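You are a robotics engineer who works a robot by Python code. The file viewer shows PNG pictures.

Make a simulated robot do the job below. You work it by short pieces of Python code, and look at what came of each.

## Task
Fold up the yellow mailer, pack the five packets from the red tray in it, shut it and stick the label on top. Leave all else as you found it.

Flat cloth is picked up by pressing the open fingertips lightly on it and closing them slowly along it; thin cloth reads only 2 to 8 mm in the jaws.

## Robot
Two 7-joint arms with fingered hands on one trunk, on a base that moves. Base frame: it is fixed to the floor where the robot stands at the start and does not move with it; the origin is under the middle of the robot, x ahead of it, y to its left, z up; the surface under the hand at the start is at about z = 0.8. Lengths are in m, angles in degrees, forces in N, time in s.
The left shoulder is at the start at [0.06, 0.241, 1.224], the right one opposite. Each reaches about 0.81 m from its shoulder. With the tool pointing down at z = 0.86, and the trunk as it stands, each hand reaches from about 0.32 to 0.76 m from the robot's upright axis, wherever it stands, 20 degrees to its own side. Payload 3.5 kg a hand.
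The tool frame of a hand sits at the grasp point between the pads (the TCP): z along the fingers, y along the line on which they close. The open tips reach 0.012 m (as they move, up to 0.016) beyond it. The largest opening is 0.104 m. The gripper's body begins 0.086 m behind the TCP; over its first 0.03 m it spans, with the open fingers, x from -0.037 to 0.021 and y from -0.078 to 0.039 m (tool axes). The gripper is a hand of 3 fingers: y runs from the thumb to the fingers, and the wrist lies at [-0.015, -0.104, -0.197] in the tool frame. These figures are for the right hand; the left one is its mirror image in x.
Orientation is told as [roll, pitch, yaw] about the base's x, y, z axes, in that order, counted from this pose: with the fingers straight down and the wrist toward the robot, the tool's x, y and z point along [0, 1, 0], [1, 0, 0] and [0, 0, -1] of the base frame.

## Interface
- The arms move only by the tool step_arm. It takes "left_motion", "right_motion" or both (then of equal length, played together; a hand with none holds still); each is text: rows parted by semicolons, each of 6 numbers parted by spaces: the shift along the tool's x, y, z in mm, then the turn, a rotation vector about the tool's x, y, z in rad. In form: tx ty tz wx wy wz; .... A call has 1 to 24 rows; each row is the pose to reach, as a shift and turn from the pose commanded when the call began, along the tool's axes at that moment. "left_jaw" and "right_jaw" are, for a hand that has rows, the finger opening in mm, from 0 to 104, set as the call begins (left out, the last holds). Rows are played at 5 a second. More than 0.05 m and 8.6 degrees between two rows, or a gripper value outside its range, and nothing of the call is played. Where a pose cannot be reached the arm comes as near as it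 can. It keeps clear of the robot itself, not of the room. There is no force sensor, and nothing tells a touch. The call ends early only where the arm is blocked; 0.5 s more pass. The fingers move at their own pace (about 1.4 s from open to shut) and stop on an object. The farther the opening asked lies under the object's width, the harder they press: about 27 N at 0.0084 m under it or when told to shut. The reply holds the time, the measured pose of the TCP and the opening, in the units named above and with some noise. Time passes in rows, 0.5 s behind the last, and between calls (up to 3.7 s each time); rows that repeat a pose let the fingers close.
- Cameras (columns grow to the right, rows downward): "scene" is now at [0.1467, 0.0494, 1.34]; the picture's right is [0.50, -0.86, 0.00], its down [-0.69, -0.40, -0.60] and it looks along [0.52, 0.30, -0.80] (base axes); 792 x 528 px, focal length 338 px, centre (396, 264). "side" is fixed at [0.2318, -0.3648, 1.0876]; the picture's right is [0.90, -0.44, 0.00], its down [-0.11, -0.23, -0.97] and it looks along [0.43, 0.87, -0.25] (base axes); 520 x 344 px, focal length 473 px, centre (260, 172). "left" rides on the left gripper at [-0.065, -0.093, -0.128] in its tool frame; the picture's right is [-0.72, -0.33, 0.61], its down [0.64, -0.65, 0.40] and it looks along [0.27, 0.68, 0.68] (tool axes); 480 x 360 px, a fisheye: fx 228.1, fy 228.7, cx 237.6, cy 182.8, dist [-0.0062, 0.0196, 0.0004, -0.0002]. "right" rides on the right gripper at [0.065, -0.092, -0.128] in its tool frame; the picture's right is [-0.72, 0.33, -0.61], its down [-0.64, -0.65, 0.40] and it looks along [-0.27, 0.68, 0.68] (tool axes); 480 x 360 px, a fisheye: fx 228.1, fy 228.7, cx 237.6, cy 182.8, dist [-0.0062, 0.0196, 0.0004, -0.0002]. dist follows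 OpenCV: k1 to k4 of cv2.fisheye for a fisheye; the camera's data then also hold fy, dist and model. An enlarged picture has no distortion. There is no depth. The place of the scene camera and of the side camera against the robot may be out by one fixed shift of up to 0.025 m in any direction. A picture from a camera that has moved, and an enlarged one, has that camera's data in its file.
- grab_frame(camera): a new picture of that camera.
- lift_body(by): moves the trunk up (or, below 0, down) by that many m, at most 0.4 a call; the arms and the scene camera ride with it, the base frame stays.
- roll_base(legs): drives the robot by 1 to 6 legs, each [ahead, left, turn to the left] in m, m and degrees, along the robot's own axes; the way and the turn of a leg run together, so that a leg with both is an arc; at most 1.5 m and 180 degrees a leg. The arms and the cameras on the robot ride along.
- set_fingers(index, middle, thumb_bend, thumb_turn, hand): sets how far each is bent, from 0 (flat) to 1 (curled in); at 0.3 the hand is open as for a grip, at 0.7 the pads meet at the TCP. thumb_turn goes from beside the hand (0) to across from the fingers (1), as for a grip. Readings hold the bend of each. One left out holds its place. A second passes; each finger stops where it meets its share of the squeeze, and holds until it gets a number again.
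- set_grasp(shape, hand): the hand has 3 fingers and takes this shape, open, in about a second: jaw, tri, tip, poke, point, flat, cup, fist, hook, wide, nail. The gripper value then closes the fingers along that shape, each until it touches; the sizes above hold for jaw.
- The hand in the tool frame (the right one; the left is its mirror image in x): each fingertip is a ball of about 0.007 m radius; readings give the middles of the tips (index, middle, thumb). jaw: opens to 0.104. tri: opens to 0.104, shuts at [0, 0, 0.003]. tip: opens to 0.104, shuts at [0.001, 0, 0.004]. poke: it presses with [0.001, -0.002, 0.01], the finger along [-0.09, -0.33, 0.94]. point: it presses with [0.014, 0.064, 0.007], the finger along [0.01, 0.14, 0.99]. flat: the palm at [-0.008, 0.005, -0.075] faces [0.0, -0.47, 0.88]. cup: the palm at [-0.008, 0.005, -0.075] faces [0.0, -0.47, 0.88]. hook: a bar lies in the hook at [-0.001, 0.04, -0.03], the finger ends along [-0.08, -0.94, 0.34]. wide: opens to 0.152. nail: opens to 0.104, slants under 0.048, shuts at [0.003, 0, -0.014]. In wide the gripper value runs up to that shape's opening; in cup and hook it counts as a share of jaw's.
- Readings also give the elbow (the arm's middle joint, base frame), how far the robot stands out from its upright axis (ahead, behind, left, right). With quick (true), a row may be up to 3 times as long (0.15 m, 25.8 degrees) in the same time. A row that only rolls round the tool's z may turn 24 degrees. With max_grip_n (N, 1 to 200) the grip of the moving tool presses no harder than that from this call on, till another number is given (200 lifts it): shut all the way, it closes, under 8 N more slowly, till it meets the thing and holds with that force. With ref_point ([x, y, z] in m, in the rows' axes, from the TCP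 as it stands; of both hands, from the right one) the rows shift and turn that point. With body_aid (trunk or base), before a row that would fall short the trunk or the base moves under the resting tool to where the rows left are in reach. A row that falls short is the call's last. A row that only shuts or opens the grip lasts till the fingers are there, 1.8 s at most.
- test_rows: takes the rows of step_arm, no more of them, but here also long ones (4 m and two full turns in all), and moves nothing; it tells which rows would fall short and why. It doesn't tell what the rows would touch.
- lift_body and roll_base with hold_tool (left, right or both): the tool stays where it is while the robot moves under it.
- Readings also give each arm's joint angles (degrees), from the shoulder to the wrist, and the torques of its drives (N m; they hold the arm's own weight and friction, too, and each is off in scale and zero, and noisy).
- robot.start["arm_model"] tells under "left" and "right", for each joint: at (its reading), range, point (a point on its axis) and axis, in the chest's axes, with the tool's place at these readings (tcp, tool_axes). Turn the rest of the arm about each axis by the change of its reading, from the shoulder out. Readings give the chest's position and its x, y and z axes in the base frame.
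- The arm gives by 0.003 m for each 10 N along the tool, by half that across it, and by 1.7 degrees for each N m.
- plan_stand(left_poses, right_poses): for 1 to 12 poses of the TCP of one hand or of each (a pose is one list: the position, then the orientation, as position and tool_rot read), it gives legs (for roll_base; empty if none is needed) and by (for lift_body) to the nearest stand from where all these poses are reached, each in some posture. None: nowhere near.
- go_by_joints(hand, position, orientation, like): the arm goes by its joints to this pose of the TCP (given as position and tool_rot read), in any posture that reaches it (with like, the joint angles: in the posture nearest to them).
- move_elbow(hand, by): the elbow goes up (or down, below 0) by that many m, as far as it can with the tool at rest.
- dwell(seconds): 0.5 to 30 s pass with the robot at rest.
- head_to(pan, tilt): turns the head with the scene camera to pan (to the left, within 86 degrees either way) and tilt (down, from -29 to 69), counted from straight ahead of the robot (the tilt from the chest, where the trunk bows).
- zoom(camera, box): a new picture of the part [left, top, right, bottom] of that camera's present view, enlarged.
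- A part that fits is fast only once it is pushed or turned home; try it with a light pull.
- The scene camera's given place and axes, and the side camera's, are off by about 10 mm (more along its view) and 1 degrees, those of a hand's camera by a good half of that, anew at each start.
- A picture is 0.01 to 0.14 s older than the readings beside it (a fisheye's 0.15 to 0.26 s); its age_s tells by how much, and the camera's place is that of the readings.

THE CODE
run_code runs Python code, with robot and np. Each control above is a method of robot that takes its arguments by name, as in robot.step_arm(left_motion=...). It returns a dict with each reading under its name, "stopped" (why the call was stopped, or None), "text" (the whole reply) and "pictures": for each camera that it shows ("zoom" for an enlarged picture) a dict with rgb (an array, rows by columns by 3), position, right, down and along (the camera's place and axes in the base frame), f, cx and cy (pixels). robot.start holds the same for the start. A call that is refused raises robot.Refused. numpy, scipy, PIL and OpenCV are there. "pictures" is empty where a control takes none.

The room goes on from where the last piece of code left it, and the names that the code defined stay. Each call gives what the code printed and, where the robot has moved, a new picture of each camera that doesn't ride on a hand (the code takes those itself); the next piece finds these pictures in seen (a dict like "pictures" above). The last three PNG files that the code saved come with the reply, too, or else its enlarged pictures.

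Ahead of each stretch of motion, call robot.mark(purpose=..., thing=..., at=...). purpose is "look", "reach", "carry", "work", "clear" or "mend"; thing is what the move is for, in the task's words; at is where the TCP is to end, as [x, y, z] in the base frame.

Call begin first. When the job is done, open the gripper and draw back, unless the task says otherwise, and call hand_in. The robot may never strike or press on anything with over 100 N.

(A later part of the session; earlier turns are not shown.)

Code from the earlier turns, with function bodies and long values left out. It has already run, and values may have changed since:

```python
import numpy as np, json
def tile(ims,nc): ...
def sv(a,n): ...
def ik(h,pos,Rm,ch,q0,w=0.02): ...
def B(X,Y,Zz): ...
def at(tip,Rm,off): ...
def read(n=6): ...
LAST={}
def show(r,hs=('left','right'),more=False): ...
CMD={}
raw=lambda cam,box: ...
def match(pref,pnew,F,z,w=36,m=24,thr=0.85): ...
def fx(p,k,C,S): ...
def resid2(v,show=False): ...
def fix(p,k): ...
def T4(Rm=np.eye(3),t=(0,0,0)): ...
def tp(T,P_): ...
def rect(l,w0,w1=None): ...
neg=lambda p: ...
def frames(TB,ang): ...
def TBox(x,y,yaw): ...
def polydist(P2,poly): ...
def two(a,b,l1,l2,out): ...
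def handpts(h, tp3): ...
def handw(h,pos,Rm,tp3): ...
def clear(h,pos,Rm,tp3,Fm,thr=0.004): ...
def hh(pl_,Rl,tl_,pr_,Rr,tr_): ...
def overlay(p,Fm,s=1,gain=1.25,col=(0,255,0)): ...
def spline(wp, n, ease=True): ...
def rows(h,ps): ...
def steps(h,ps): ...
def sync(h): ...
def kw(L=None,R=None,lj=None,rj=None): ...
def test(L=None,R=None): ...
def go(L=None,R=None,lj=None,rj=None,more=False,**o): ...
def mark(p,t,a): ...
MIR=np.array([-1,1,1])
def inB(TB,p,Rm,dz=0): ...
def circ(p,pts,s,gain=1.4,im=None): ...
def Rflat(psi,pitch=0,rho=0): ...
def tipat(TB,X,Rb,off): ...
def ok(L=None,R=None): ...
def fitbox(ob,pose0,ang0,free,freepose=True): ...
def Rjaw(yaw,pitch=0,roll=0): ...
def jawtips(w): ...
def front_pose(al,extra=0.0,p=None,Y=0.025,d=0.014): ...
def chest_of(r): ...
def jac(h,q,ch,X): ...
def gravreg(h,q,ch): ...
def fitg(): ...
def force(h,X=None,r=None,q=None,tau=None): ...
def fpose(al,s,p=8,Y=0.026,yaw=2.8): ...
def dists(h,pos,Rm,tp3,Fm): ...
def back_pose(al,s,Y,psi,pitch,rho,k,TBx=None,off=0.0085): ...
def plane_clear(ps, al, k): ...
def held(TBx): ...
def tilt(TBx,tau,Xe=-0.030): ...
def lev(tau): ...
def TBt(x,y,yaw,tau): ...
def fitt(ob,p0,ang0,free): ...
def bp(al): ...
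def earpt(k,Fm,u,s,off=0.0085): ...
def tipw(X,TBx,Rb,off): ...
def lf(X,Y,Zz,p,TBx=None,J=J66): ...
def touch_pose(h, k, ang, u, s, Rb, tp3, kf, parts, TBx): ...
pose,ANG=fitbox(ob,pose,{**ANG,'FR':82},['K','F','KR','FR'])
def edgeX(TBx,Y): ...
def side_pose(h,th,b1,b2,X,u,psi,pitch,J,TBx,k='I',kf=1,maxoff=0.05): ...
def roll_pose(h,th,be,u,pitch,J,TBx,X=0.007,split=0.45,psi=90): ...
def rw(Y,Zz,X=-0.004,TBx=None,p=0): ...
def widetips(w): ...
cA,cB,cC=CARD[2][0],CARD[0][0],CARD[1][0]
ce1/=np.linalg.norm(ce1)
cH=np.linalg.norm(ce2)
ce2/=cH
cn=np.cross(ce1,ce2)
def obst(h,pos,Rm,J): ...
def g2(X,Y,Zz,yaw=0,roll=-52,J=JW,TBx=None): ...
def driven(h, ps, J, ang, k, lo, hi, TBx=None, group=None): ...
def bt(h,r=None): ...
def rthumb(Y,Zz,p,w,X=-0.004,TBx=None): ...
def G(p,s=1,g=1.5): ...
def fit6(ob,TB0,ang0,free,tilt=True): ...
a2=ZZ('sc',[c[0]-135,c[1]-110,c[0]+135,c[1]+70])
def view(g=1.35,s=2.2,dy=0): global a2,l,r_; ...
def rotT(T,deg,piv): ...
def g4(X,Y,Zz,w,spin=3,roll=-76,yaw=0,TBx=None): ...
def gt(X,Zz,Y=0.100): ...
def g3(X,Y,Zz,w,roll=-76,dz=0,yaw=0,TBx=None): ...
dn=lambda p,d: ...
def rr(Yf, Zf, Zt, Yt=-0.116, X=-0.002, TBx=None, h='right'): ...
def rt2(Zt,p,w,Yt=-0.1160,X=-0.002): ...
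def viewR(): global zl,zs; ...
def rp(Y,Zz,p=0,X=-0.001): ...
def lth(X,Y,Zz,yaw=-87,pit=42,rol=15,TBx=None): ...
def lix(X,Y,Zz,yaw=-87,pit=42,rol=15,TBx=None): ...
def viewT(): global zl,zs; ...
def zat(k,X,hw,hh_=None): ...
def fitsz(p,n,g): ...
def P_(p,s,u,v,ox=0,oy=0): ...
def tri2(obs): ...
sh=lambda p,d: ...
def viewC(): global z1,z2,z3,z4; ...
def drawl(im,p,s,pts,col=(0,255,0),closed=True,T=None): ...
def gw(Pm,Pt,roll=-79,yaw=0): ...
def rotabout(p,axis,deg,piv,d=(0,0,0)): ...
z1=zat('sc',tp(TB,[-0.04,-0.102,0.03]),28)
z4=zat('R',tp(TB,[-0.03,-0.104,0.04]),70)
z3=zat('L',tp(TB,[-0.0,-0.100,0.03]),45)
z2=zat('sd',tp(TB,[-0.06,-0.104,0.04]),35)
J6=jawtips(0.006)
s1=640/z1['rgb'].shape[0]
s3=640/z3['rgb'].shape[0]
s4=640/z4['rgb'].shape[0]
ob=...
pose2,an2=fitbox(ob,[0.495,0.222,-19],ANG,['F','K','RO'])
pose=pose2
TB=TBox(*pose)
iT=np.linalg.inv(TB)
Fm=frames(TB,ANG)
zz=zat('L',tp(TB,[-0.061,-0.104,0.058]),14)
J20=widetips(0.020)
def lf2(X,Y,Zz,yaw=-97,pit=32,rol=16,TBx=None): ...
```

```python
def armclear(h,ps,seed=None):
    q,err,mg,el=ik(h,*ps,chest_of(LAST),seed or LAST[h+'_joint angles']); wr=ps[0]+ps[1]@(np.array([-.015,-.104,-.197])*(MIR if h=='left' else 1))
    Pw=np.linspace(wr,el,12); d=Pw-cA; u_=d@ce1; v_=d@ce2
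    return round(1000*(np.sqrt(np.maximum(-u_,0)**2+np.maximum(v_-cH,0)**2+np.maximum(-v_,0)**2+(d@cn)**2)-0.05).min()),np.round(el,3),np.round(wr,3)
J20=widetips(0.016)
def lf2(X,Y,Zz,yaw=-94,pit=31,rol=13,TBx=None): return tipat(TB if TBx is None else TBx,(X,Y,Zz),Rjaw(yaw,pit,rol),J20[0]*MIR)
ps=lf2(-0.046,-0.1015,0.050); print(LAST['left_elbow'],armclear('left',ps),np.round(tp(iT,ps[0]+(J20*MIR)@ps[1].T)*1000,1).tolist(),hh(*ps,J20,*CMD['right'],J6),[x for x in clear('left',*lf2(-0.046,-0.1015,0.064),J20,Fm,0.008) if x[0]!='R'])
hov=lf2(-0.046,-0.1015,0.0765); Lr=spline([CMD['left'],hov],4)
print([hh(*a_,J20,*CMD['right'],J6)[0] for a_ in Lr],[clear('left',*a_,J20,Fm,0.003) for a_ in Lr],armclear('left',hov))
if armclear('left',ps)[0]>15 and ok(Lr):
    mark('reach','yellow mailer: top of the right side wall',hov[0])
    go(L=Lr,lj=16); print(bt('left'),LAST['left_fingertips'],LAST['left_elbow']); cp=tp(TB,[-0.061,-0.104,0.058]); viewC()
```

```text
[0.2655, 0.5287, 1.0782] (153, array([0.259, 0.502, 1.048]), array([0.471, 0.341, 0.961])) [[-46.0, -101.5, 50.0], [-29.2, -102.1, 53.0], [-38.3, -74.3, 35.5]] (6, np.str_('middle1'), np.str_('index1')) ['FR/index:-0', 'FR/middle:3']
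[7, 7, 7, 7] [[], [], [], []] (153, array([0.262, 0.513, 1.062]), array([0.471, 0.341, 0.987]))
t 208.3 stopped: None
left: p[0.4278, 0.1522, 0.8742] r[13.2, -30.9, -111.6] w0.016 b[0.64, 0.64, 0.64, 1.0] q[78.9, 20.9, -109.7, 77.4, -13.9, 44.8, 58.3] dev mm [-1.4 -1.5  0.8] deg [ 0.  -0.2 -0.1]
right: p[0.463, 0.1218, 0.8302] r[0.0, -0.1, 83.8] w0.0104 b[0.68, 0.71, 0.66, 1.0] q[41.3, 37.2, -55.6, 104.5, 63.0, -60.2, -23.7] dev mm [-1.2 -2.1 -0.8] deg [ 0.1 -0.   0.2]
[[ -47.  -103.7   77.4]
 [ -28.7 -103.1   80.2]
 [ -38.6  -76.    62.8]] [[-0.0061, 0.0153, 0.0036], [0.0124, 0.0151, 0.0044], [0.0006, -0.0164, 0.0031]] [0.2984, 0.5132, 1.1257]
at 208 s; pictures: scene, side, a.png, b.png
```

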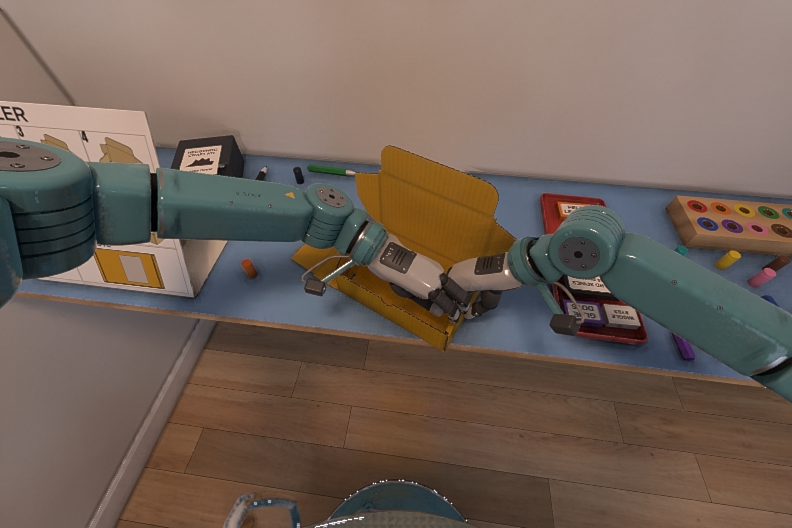

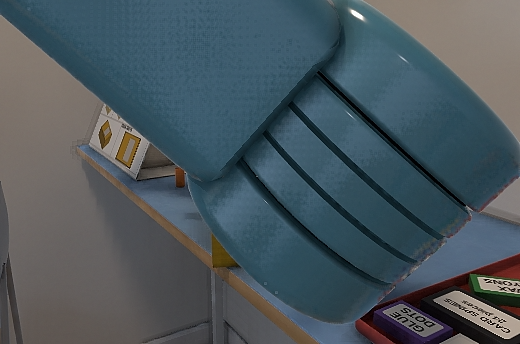

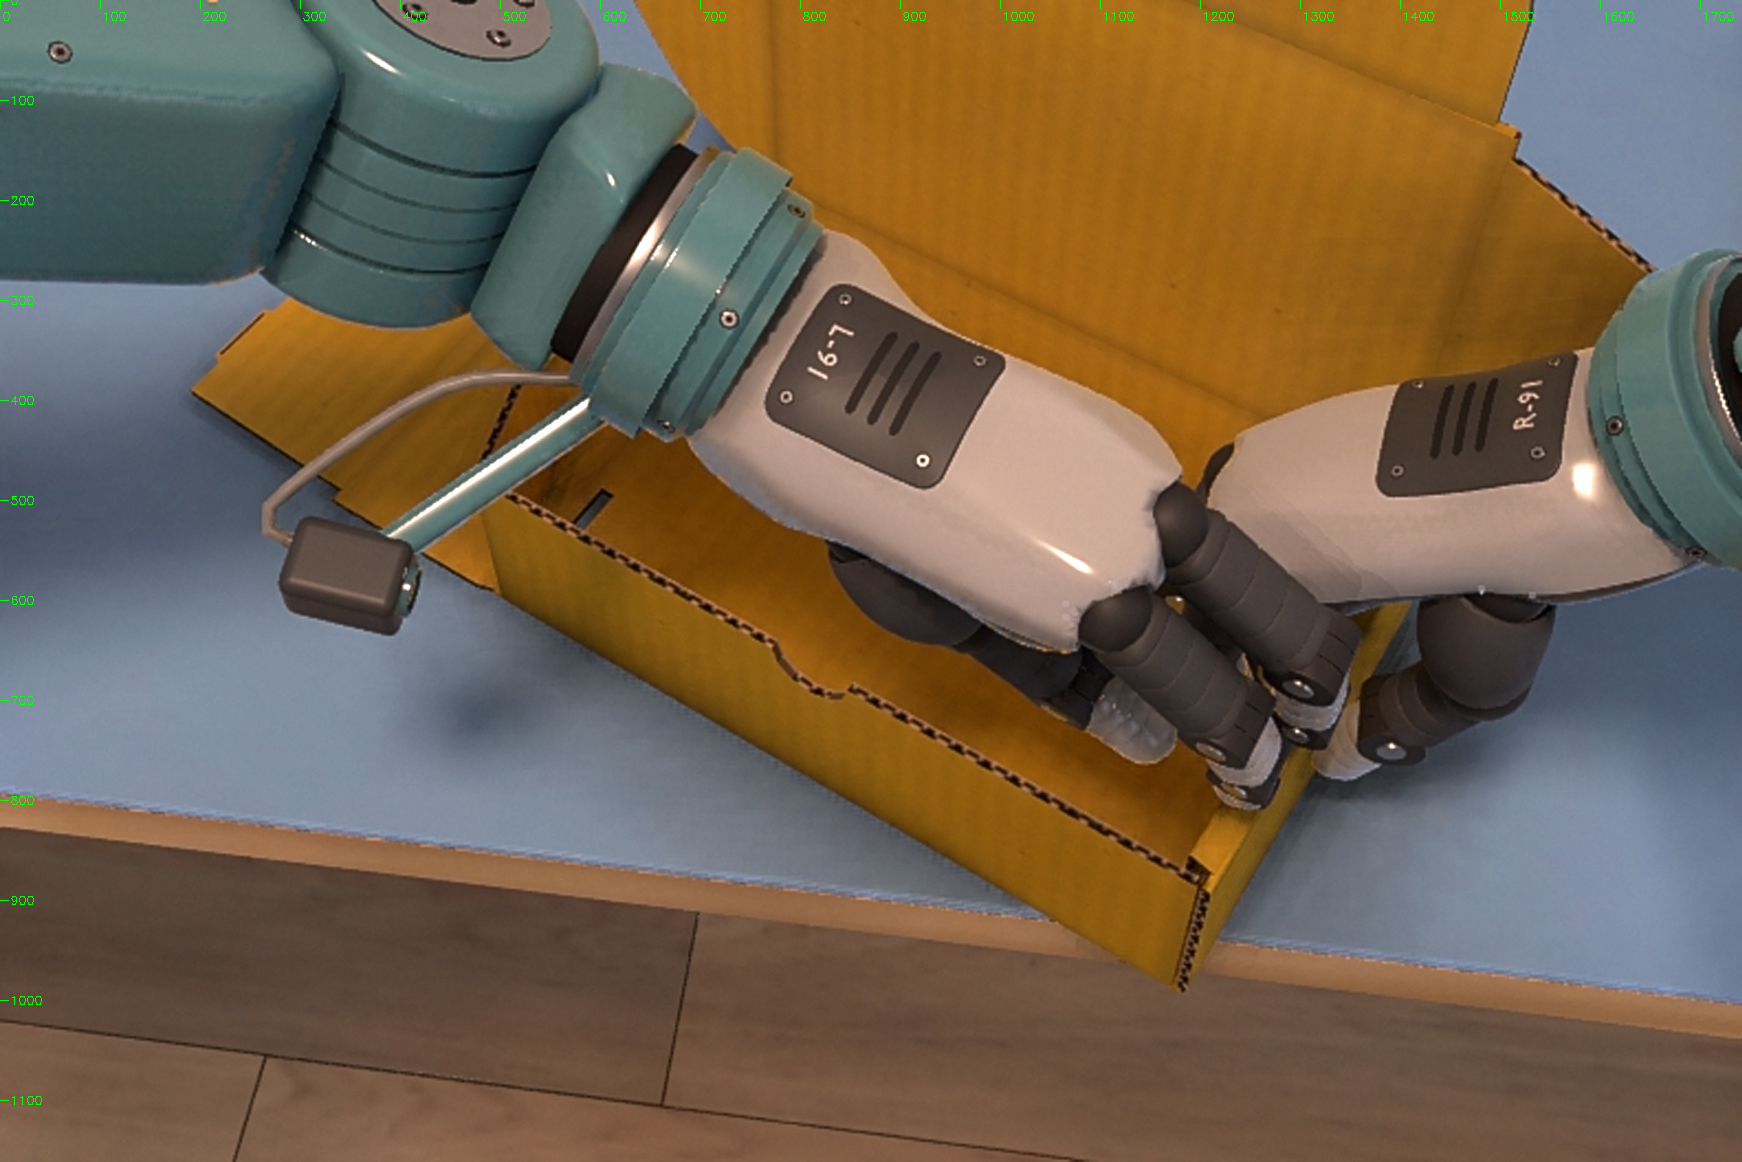

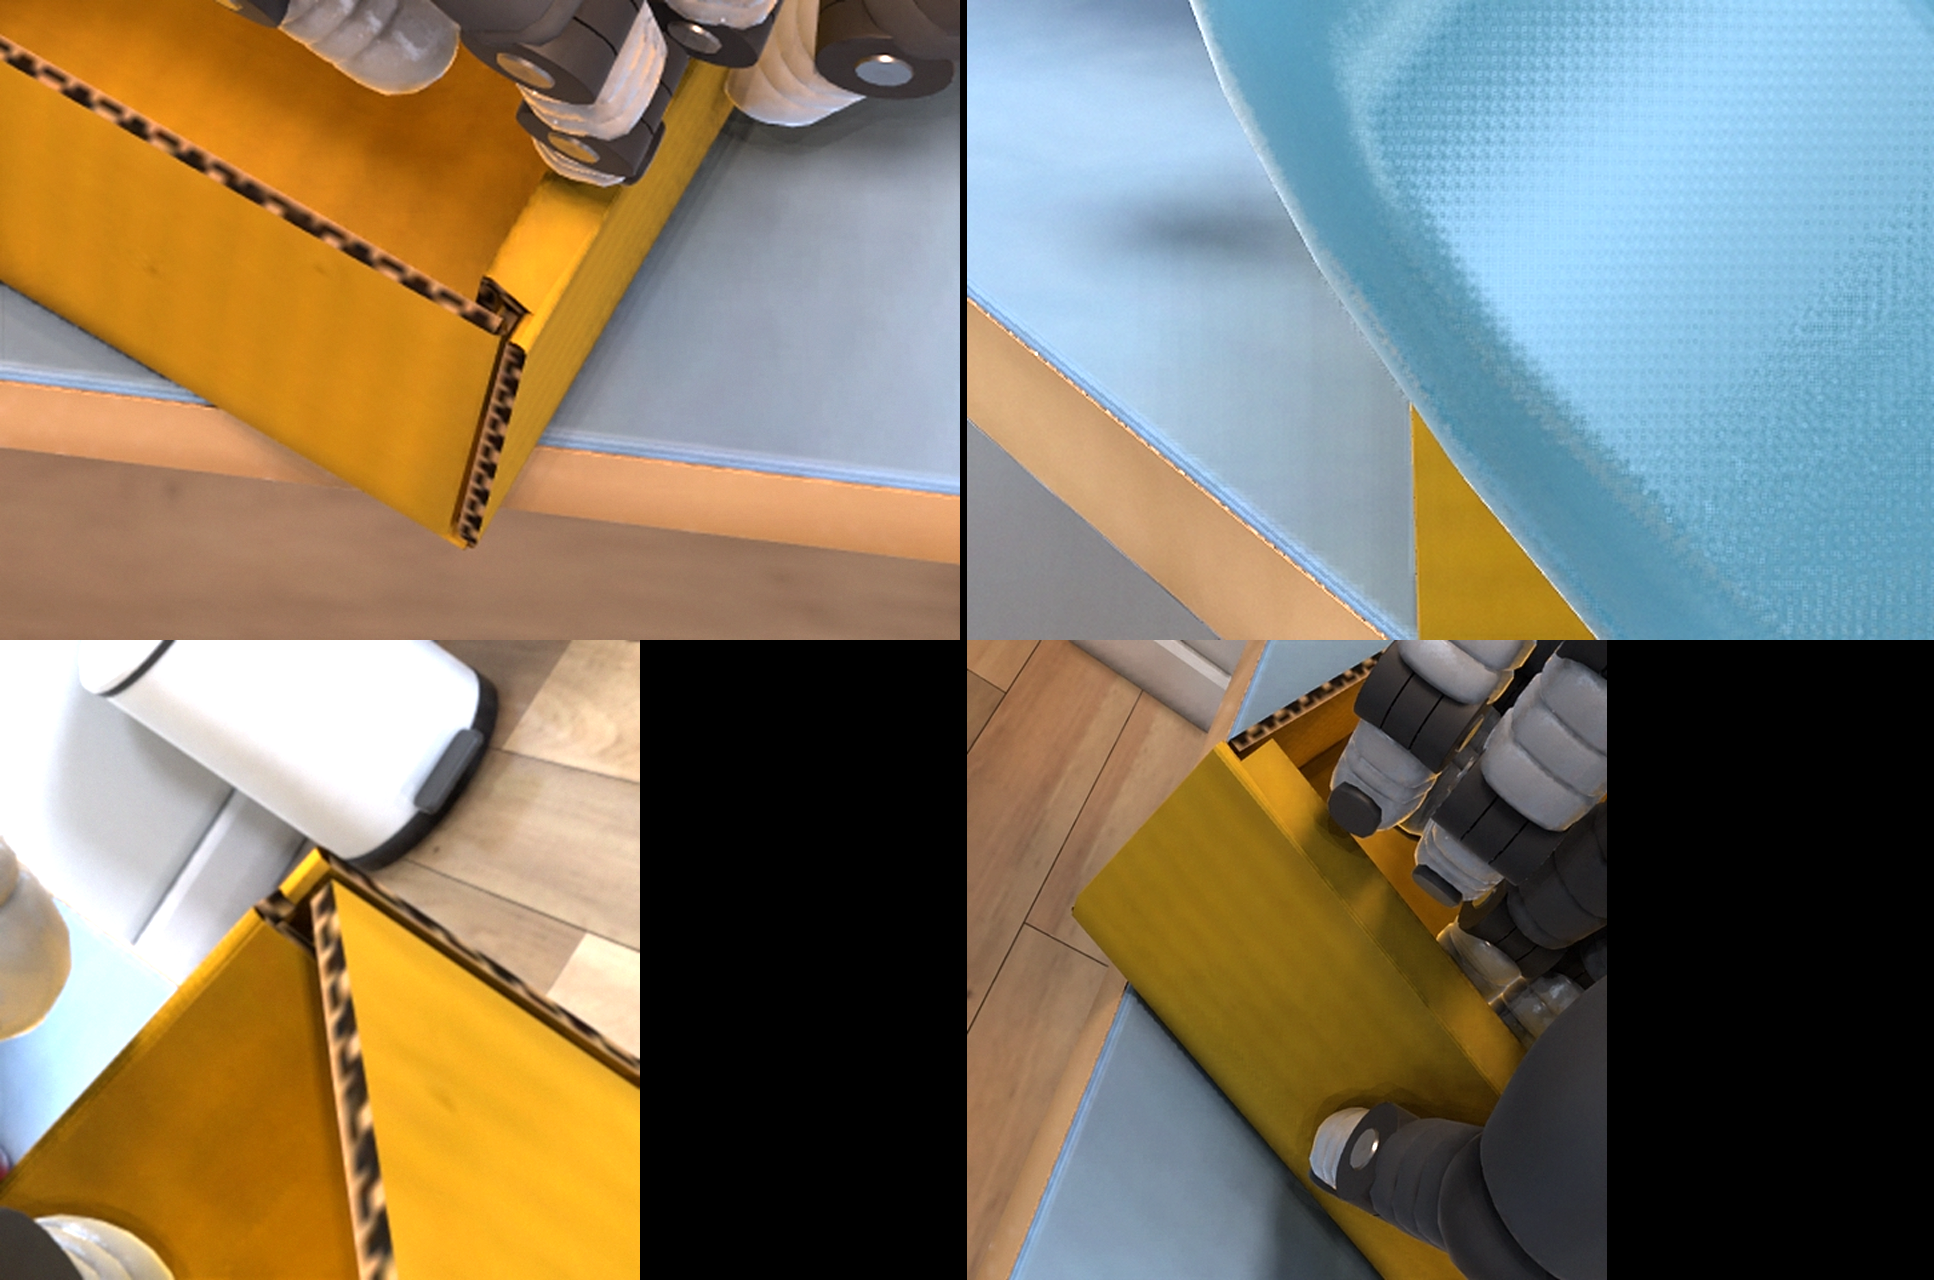

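```python
Lr=[lf2(*x) for x in [(-0.046,-0.1003,0.070),(-0.046,-0.0997,0.064),(-0.046,-0.0987,0.056),(-0.046,-0.0975,0.047)]]
mark('work','yellow mailer: press the top of the right side wall down',Lr[-1][0])
go(L=Lr); print(bt('left'),bt('right'),force('left'),force('right'))
viewC()
```

```text
t 209.6 stopped: None
left: p[0.43, 0.1551, 0.861] r[13.8, -32.8, -112.0] w0.019 b[0.58, 0.6, 0.63, 1.0] q[75.5, 19.9, -108.2, 72.4, -13.3, 48.4, 55.1] dev mm [-0.4 -2.4 17.1] deg [-1.9  0.  -0.2]
right: p[0.4647, 0.1199, 0.8294] r[-0.1, -0.1, 83.7] w0.0097 b[0.68, 0.7, 0.66, 1.0] q[41.3, 37.1, -55.6, 104.2, 62.9, -60.0, -23.9] dev mm [ 0.5 -4.  -1.6] deg [ 0.1 -0.1  0.1]
[[ -45.2 -106.    66.6]
 [ -29.6 -102.6   70.1]
 [ -37.2  -72.9   49.2]] [[  -3.5  -98.9   26.4]
 [  12.3  -98.    27.4]
 [   3.  -117.    28.7]] [-2.7  1.6 30.3] [ 3.4  0.9 -3.5]
at 210 s; pictures: scene, side, a.png, b.png
```

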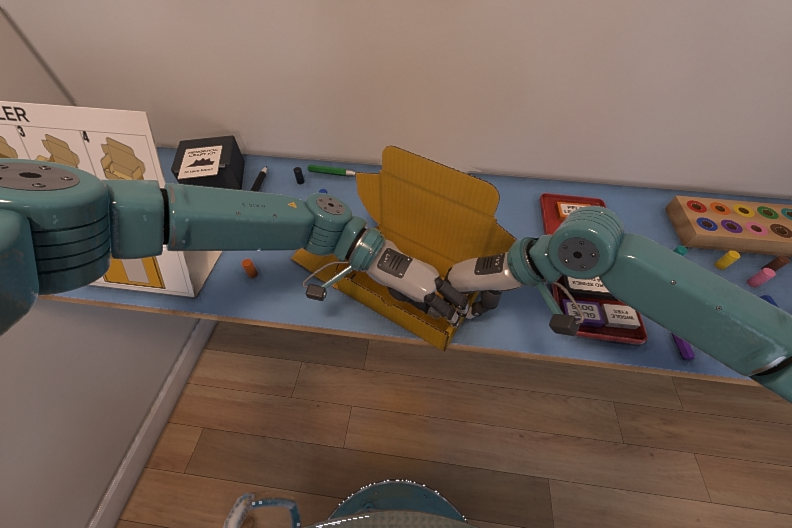

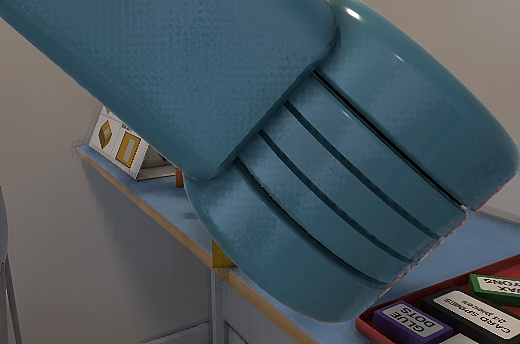

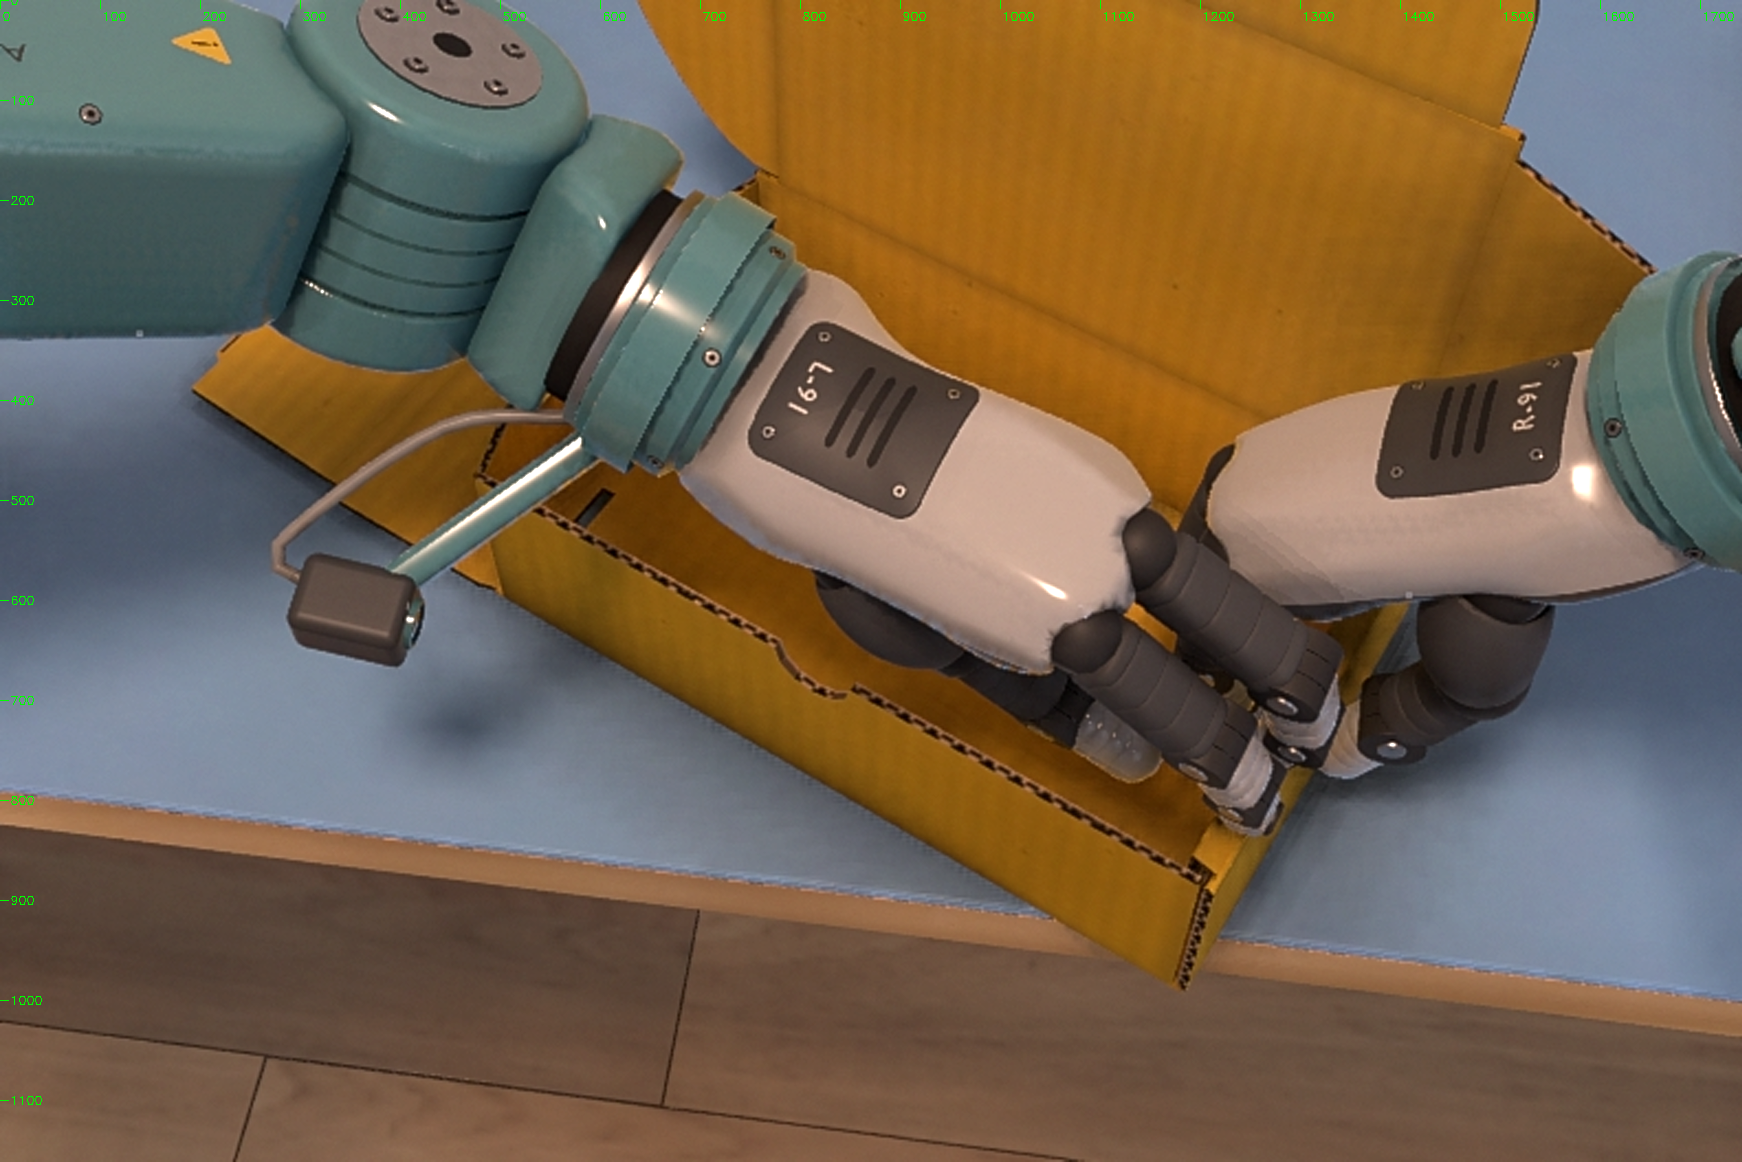

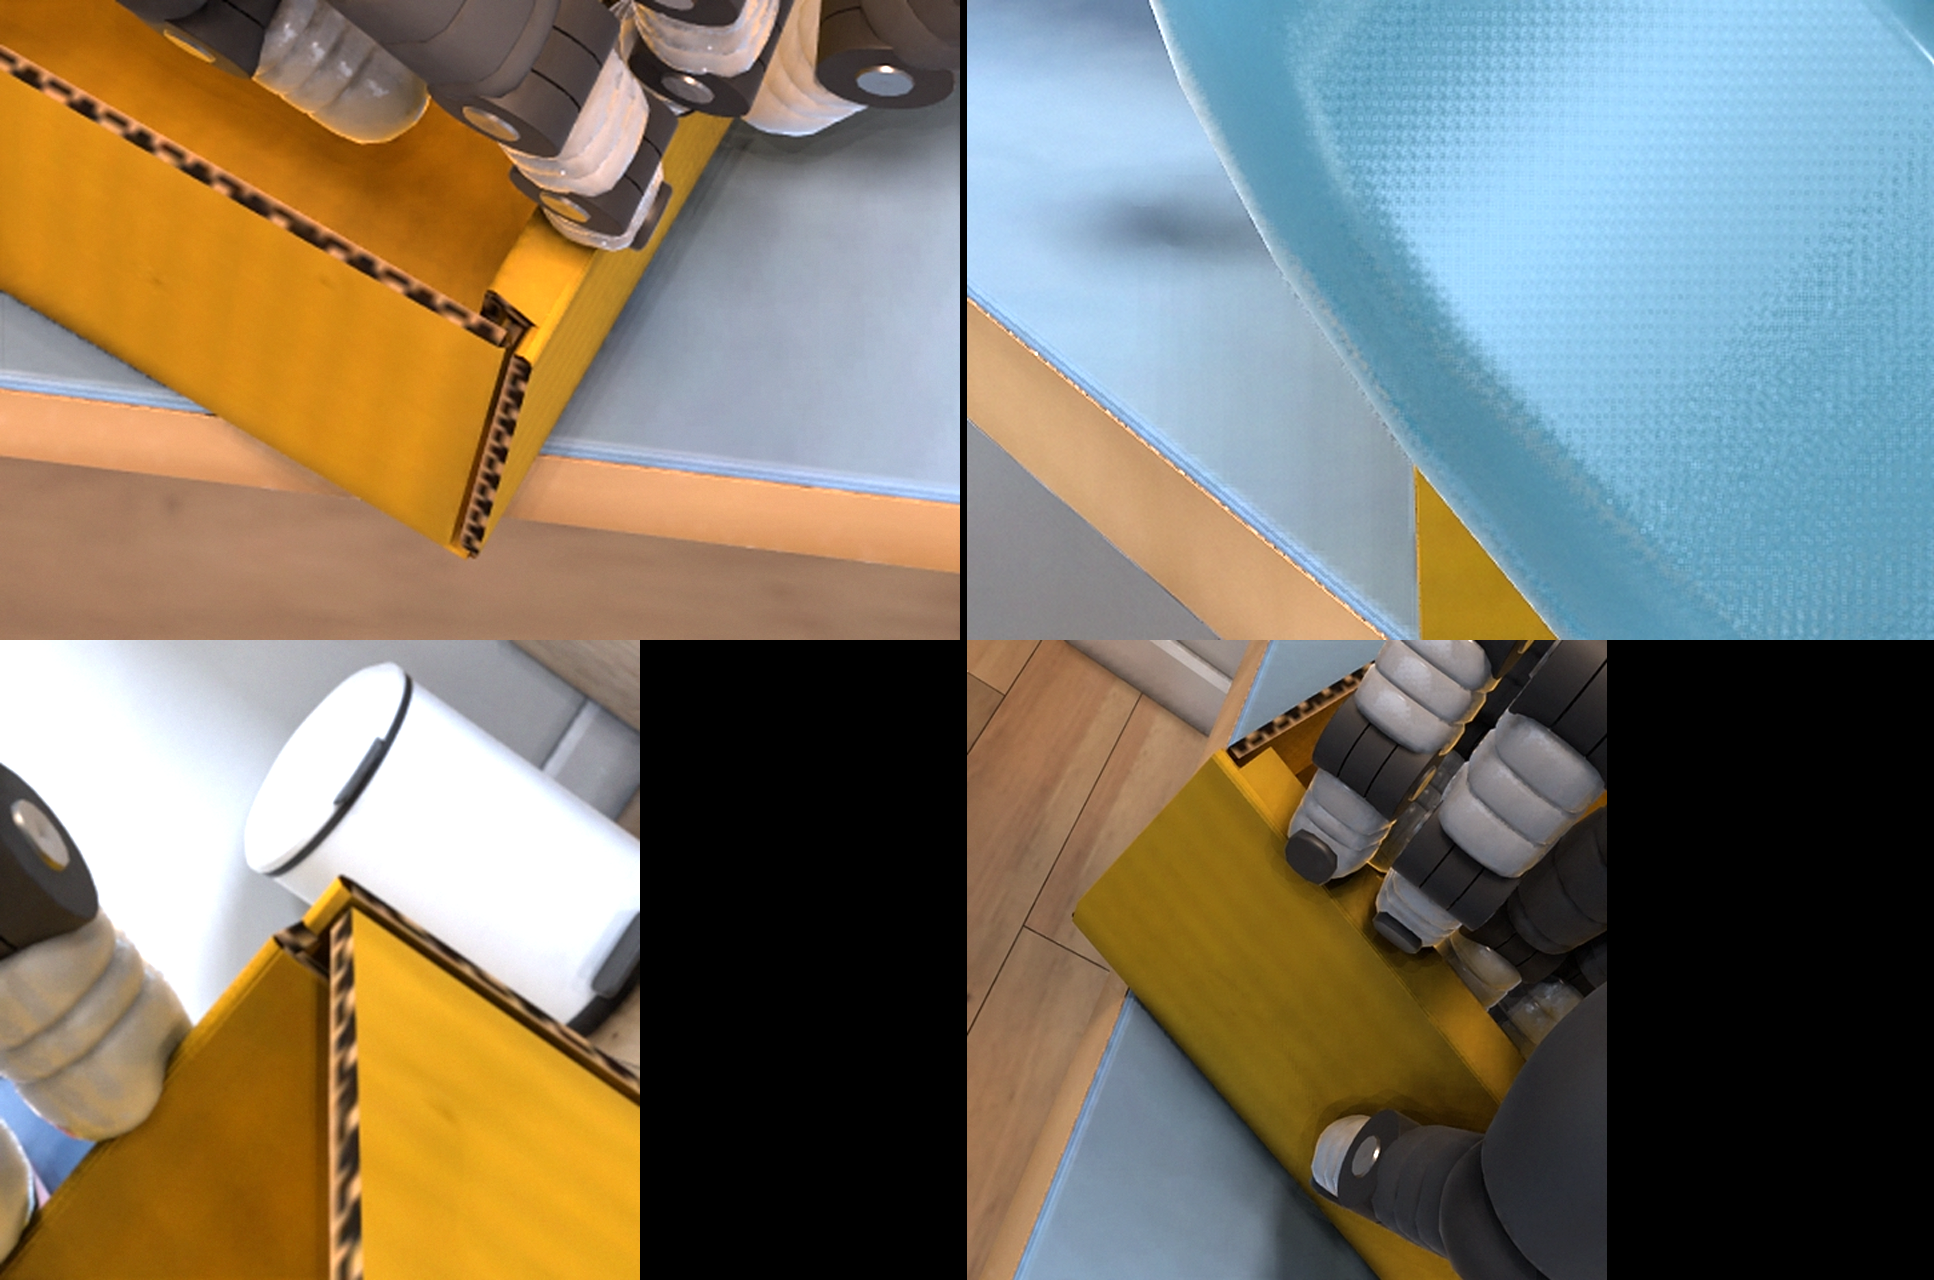

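```python
r=robot.set_fingers(index=0.48,hand='left'); show(r,hs=('left',)); print(bt('left'),force('left'))
pR=CMD['right']; go(R=[sh(pR,(0,0,-0.002))],rj=0,max_grip_n=11); print(bt('right'),force('left'),force('right'))
viewC()
```

```text
t 210.7 stopped: None
left: p[0.4299, 0.1548, 0.8578] r[14.3, -32.7, -112.4] w0.0361 b[0.48, 0.58, 0.64, 1.0] q[75.1, 19.8, -108.1, 72.2, -13.5, 48.4, 54.5] dev mm [-0.5 -2.7 13.9] deg [-2.  -0.4 -0.3]
[[ -46.7 -116.8   71.1]
 [ -28.4 -105.2   66.7]
 [ -37.1  -73.2   46. ]] [-2.5  1.1 25.2]
t 211.3 stopped: None
left: p[0.4298, 0.1548, 0.8578] r[14.3, -32.7, -112.4] w0.0358 b[0.48, 0.58, 0.64, 1.0] q[75.1, 19.8, -108.1, 72.1, -13.5, 48.4, 54.5] dev mm [-0.6 -2.7 13.9] deg [-2.  -0.4 -0.3]
right: p[0.4636, 0.1213, 0.8287] r[-0.1, 0.0, 83.7] w0.0106 b[0.67, 0.7, 0.66, 1.0] q[41.2, 37.1, -55.6, 104.3, 62.9, -60.0, -23.8] dev mm [-0.6 -2.6 -0.3] deg [-0.  -0.1  0.1]
[[  -5.1  -95.8   25.3]
 [  11.7  -96.9   26.2]
 [   3.2 -116.6   26.7]] [-1.7  0.7 24.7] [ 0.2 -0.6  1.5]
at 211 s; pictures: scene, side, a.png, b.png
```

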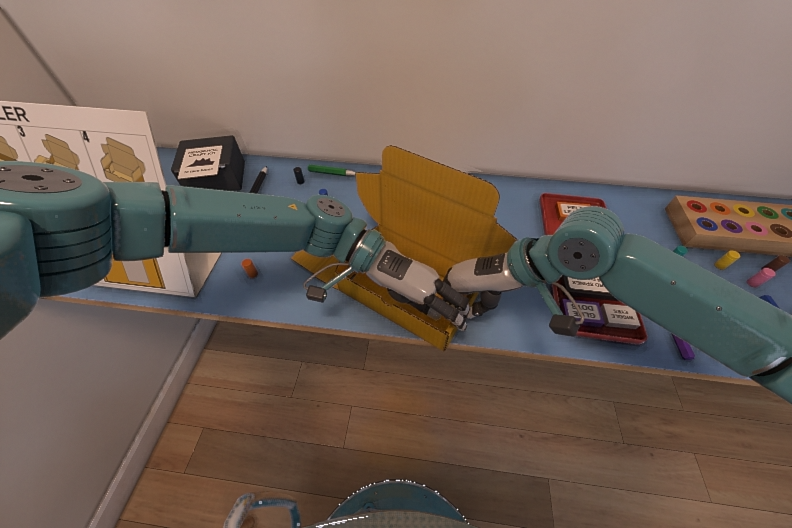

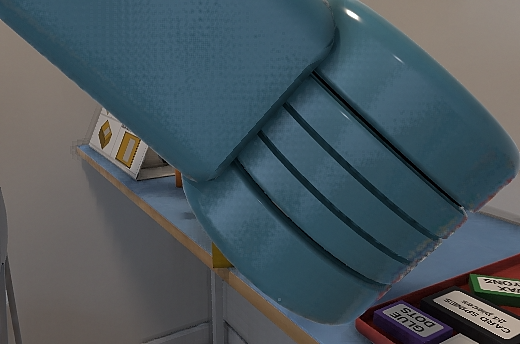

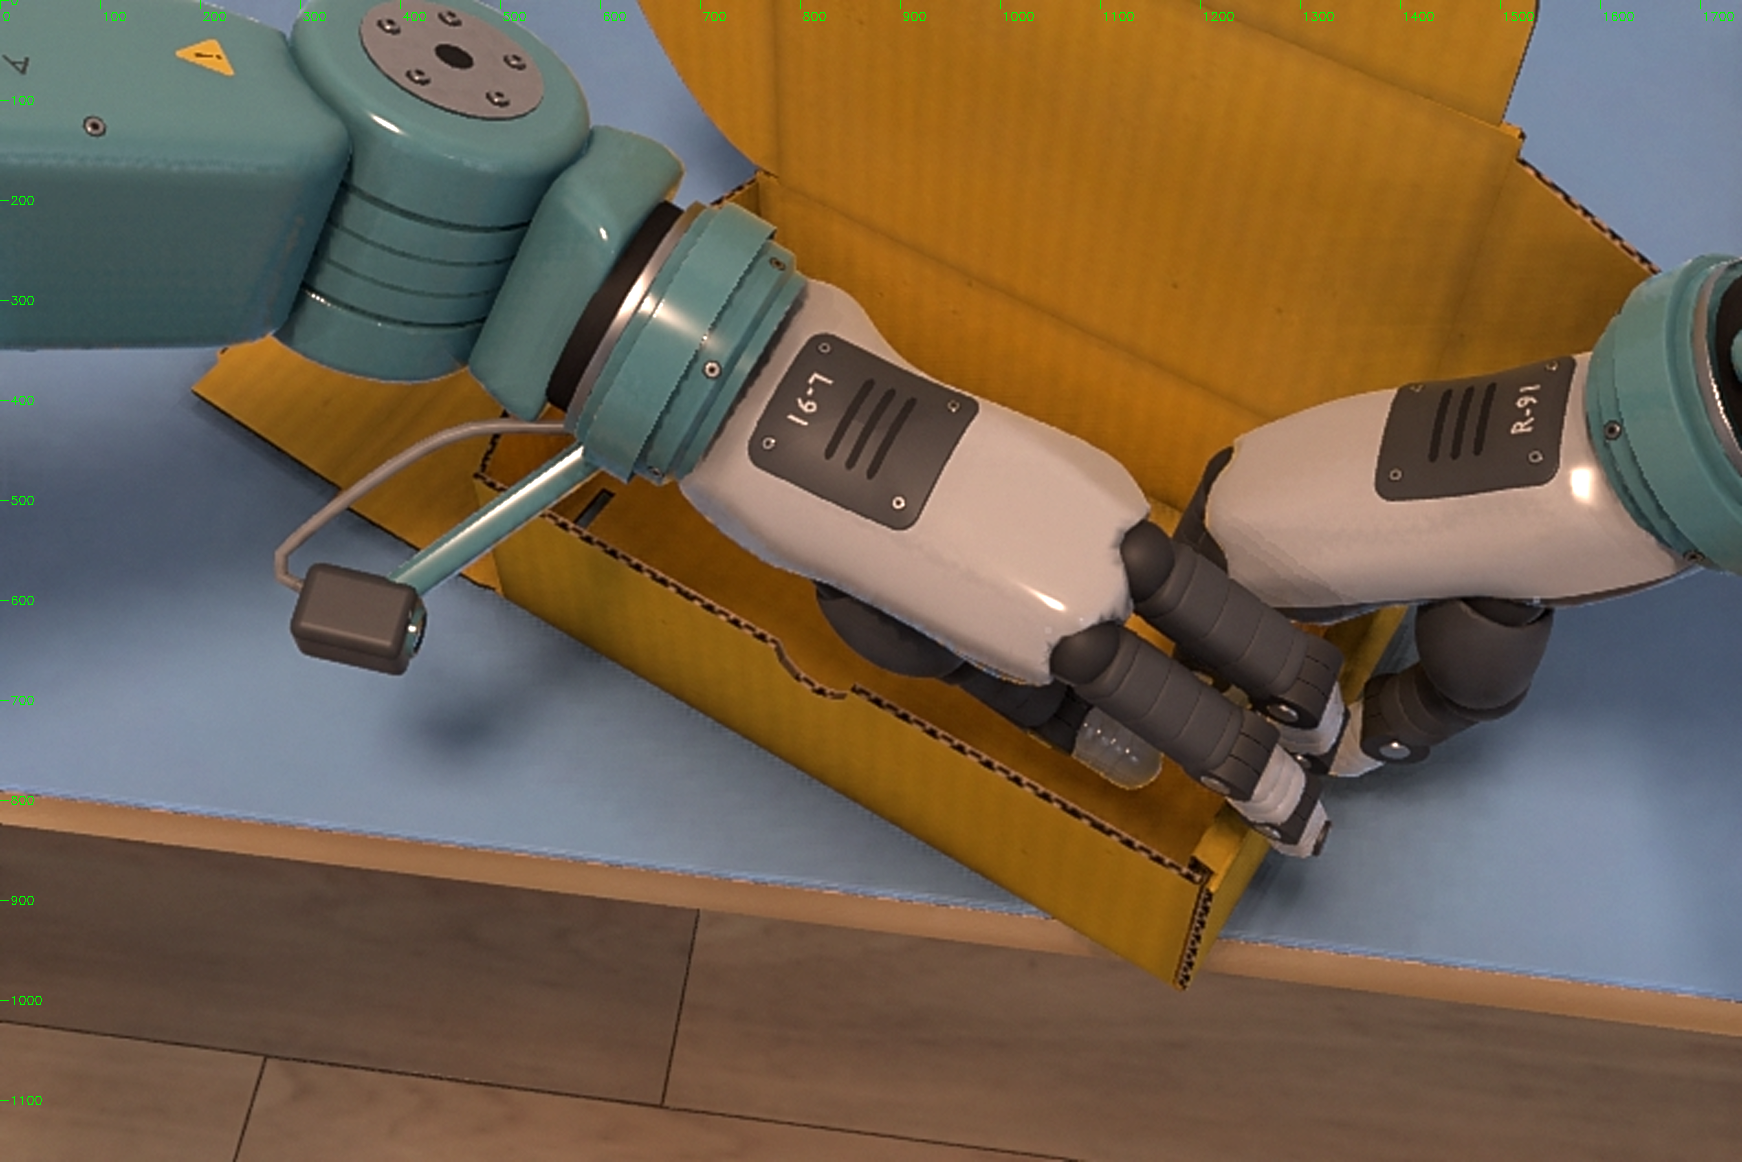

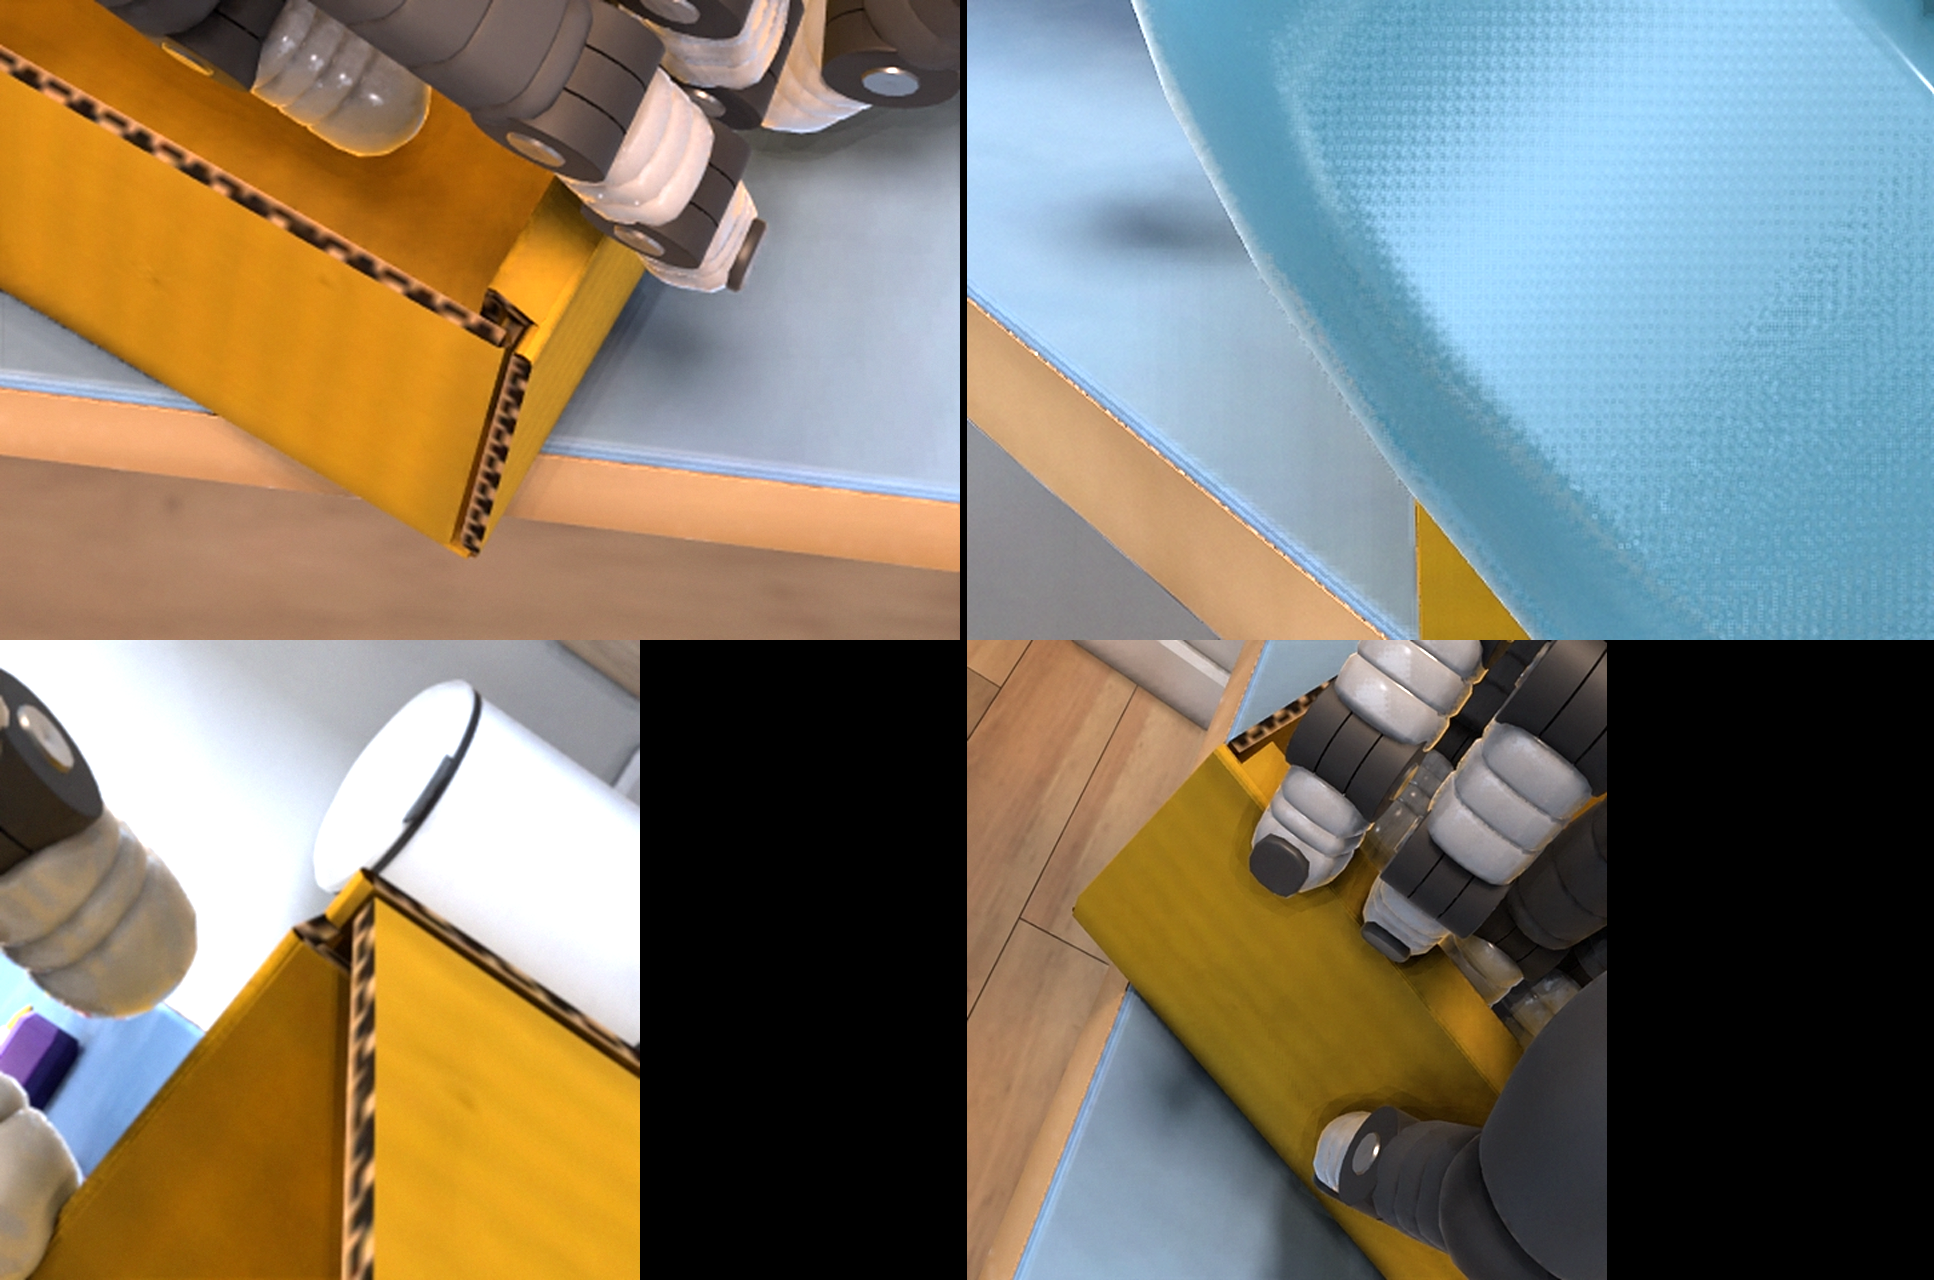

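```python
pL=CMD['left']; Lr=[sh(pL,(0,0,0.011)),sh(pL,(0,0.001,0.021)),sh(pL,(0,0.004,0.024))]
go(L=Lr); print(bt('left'),force('left'),LAST['left_fingertips']); viewC()
```

```text
t 212.4 stopped: None
left: p[0.429, 0.1599, 0.8687] r[13.2, -30.9, -111.7] w0.0355 b[0.48, 0.67, 0.64, 1.0] q[78.0, 21.3, -109.3, 75.9, -14.3, 46.5, 57.5] dev mm [-2.6 -1.4  0.8] deg [ 0.  -0.2 -0.2]
right: p[0.4634, 0.1213, 0.8284] r[-0.1, 0.0, 83.7] w0.0114 b[0.67, 0.69, 0.67, 1.0] q[41.3, 37.1, -55.6, 104.4, 62.9, -60.1, -23.7] dev mm [-0.8 -2.6 -0.6] deg [-0.  -0.1  0.1]
[[ -49.2 -113.2   80.4]
 [ -32.   -91.5   72.4]
 [ -39.7  -68.3   57.3]] [ 0.3  0.1 -0.2] [[-0.0062, 0.0345, 0.0052], [0.0101, 0.0107, 0.0039], [0.0006, -0.0164, 0.0031]]
at 212 s; pictures: scene, side, a.png, b.png
```

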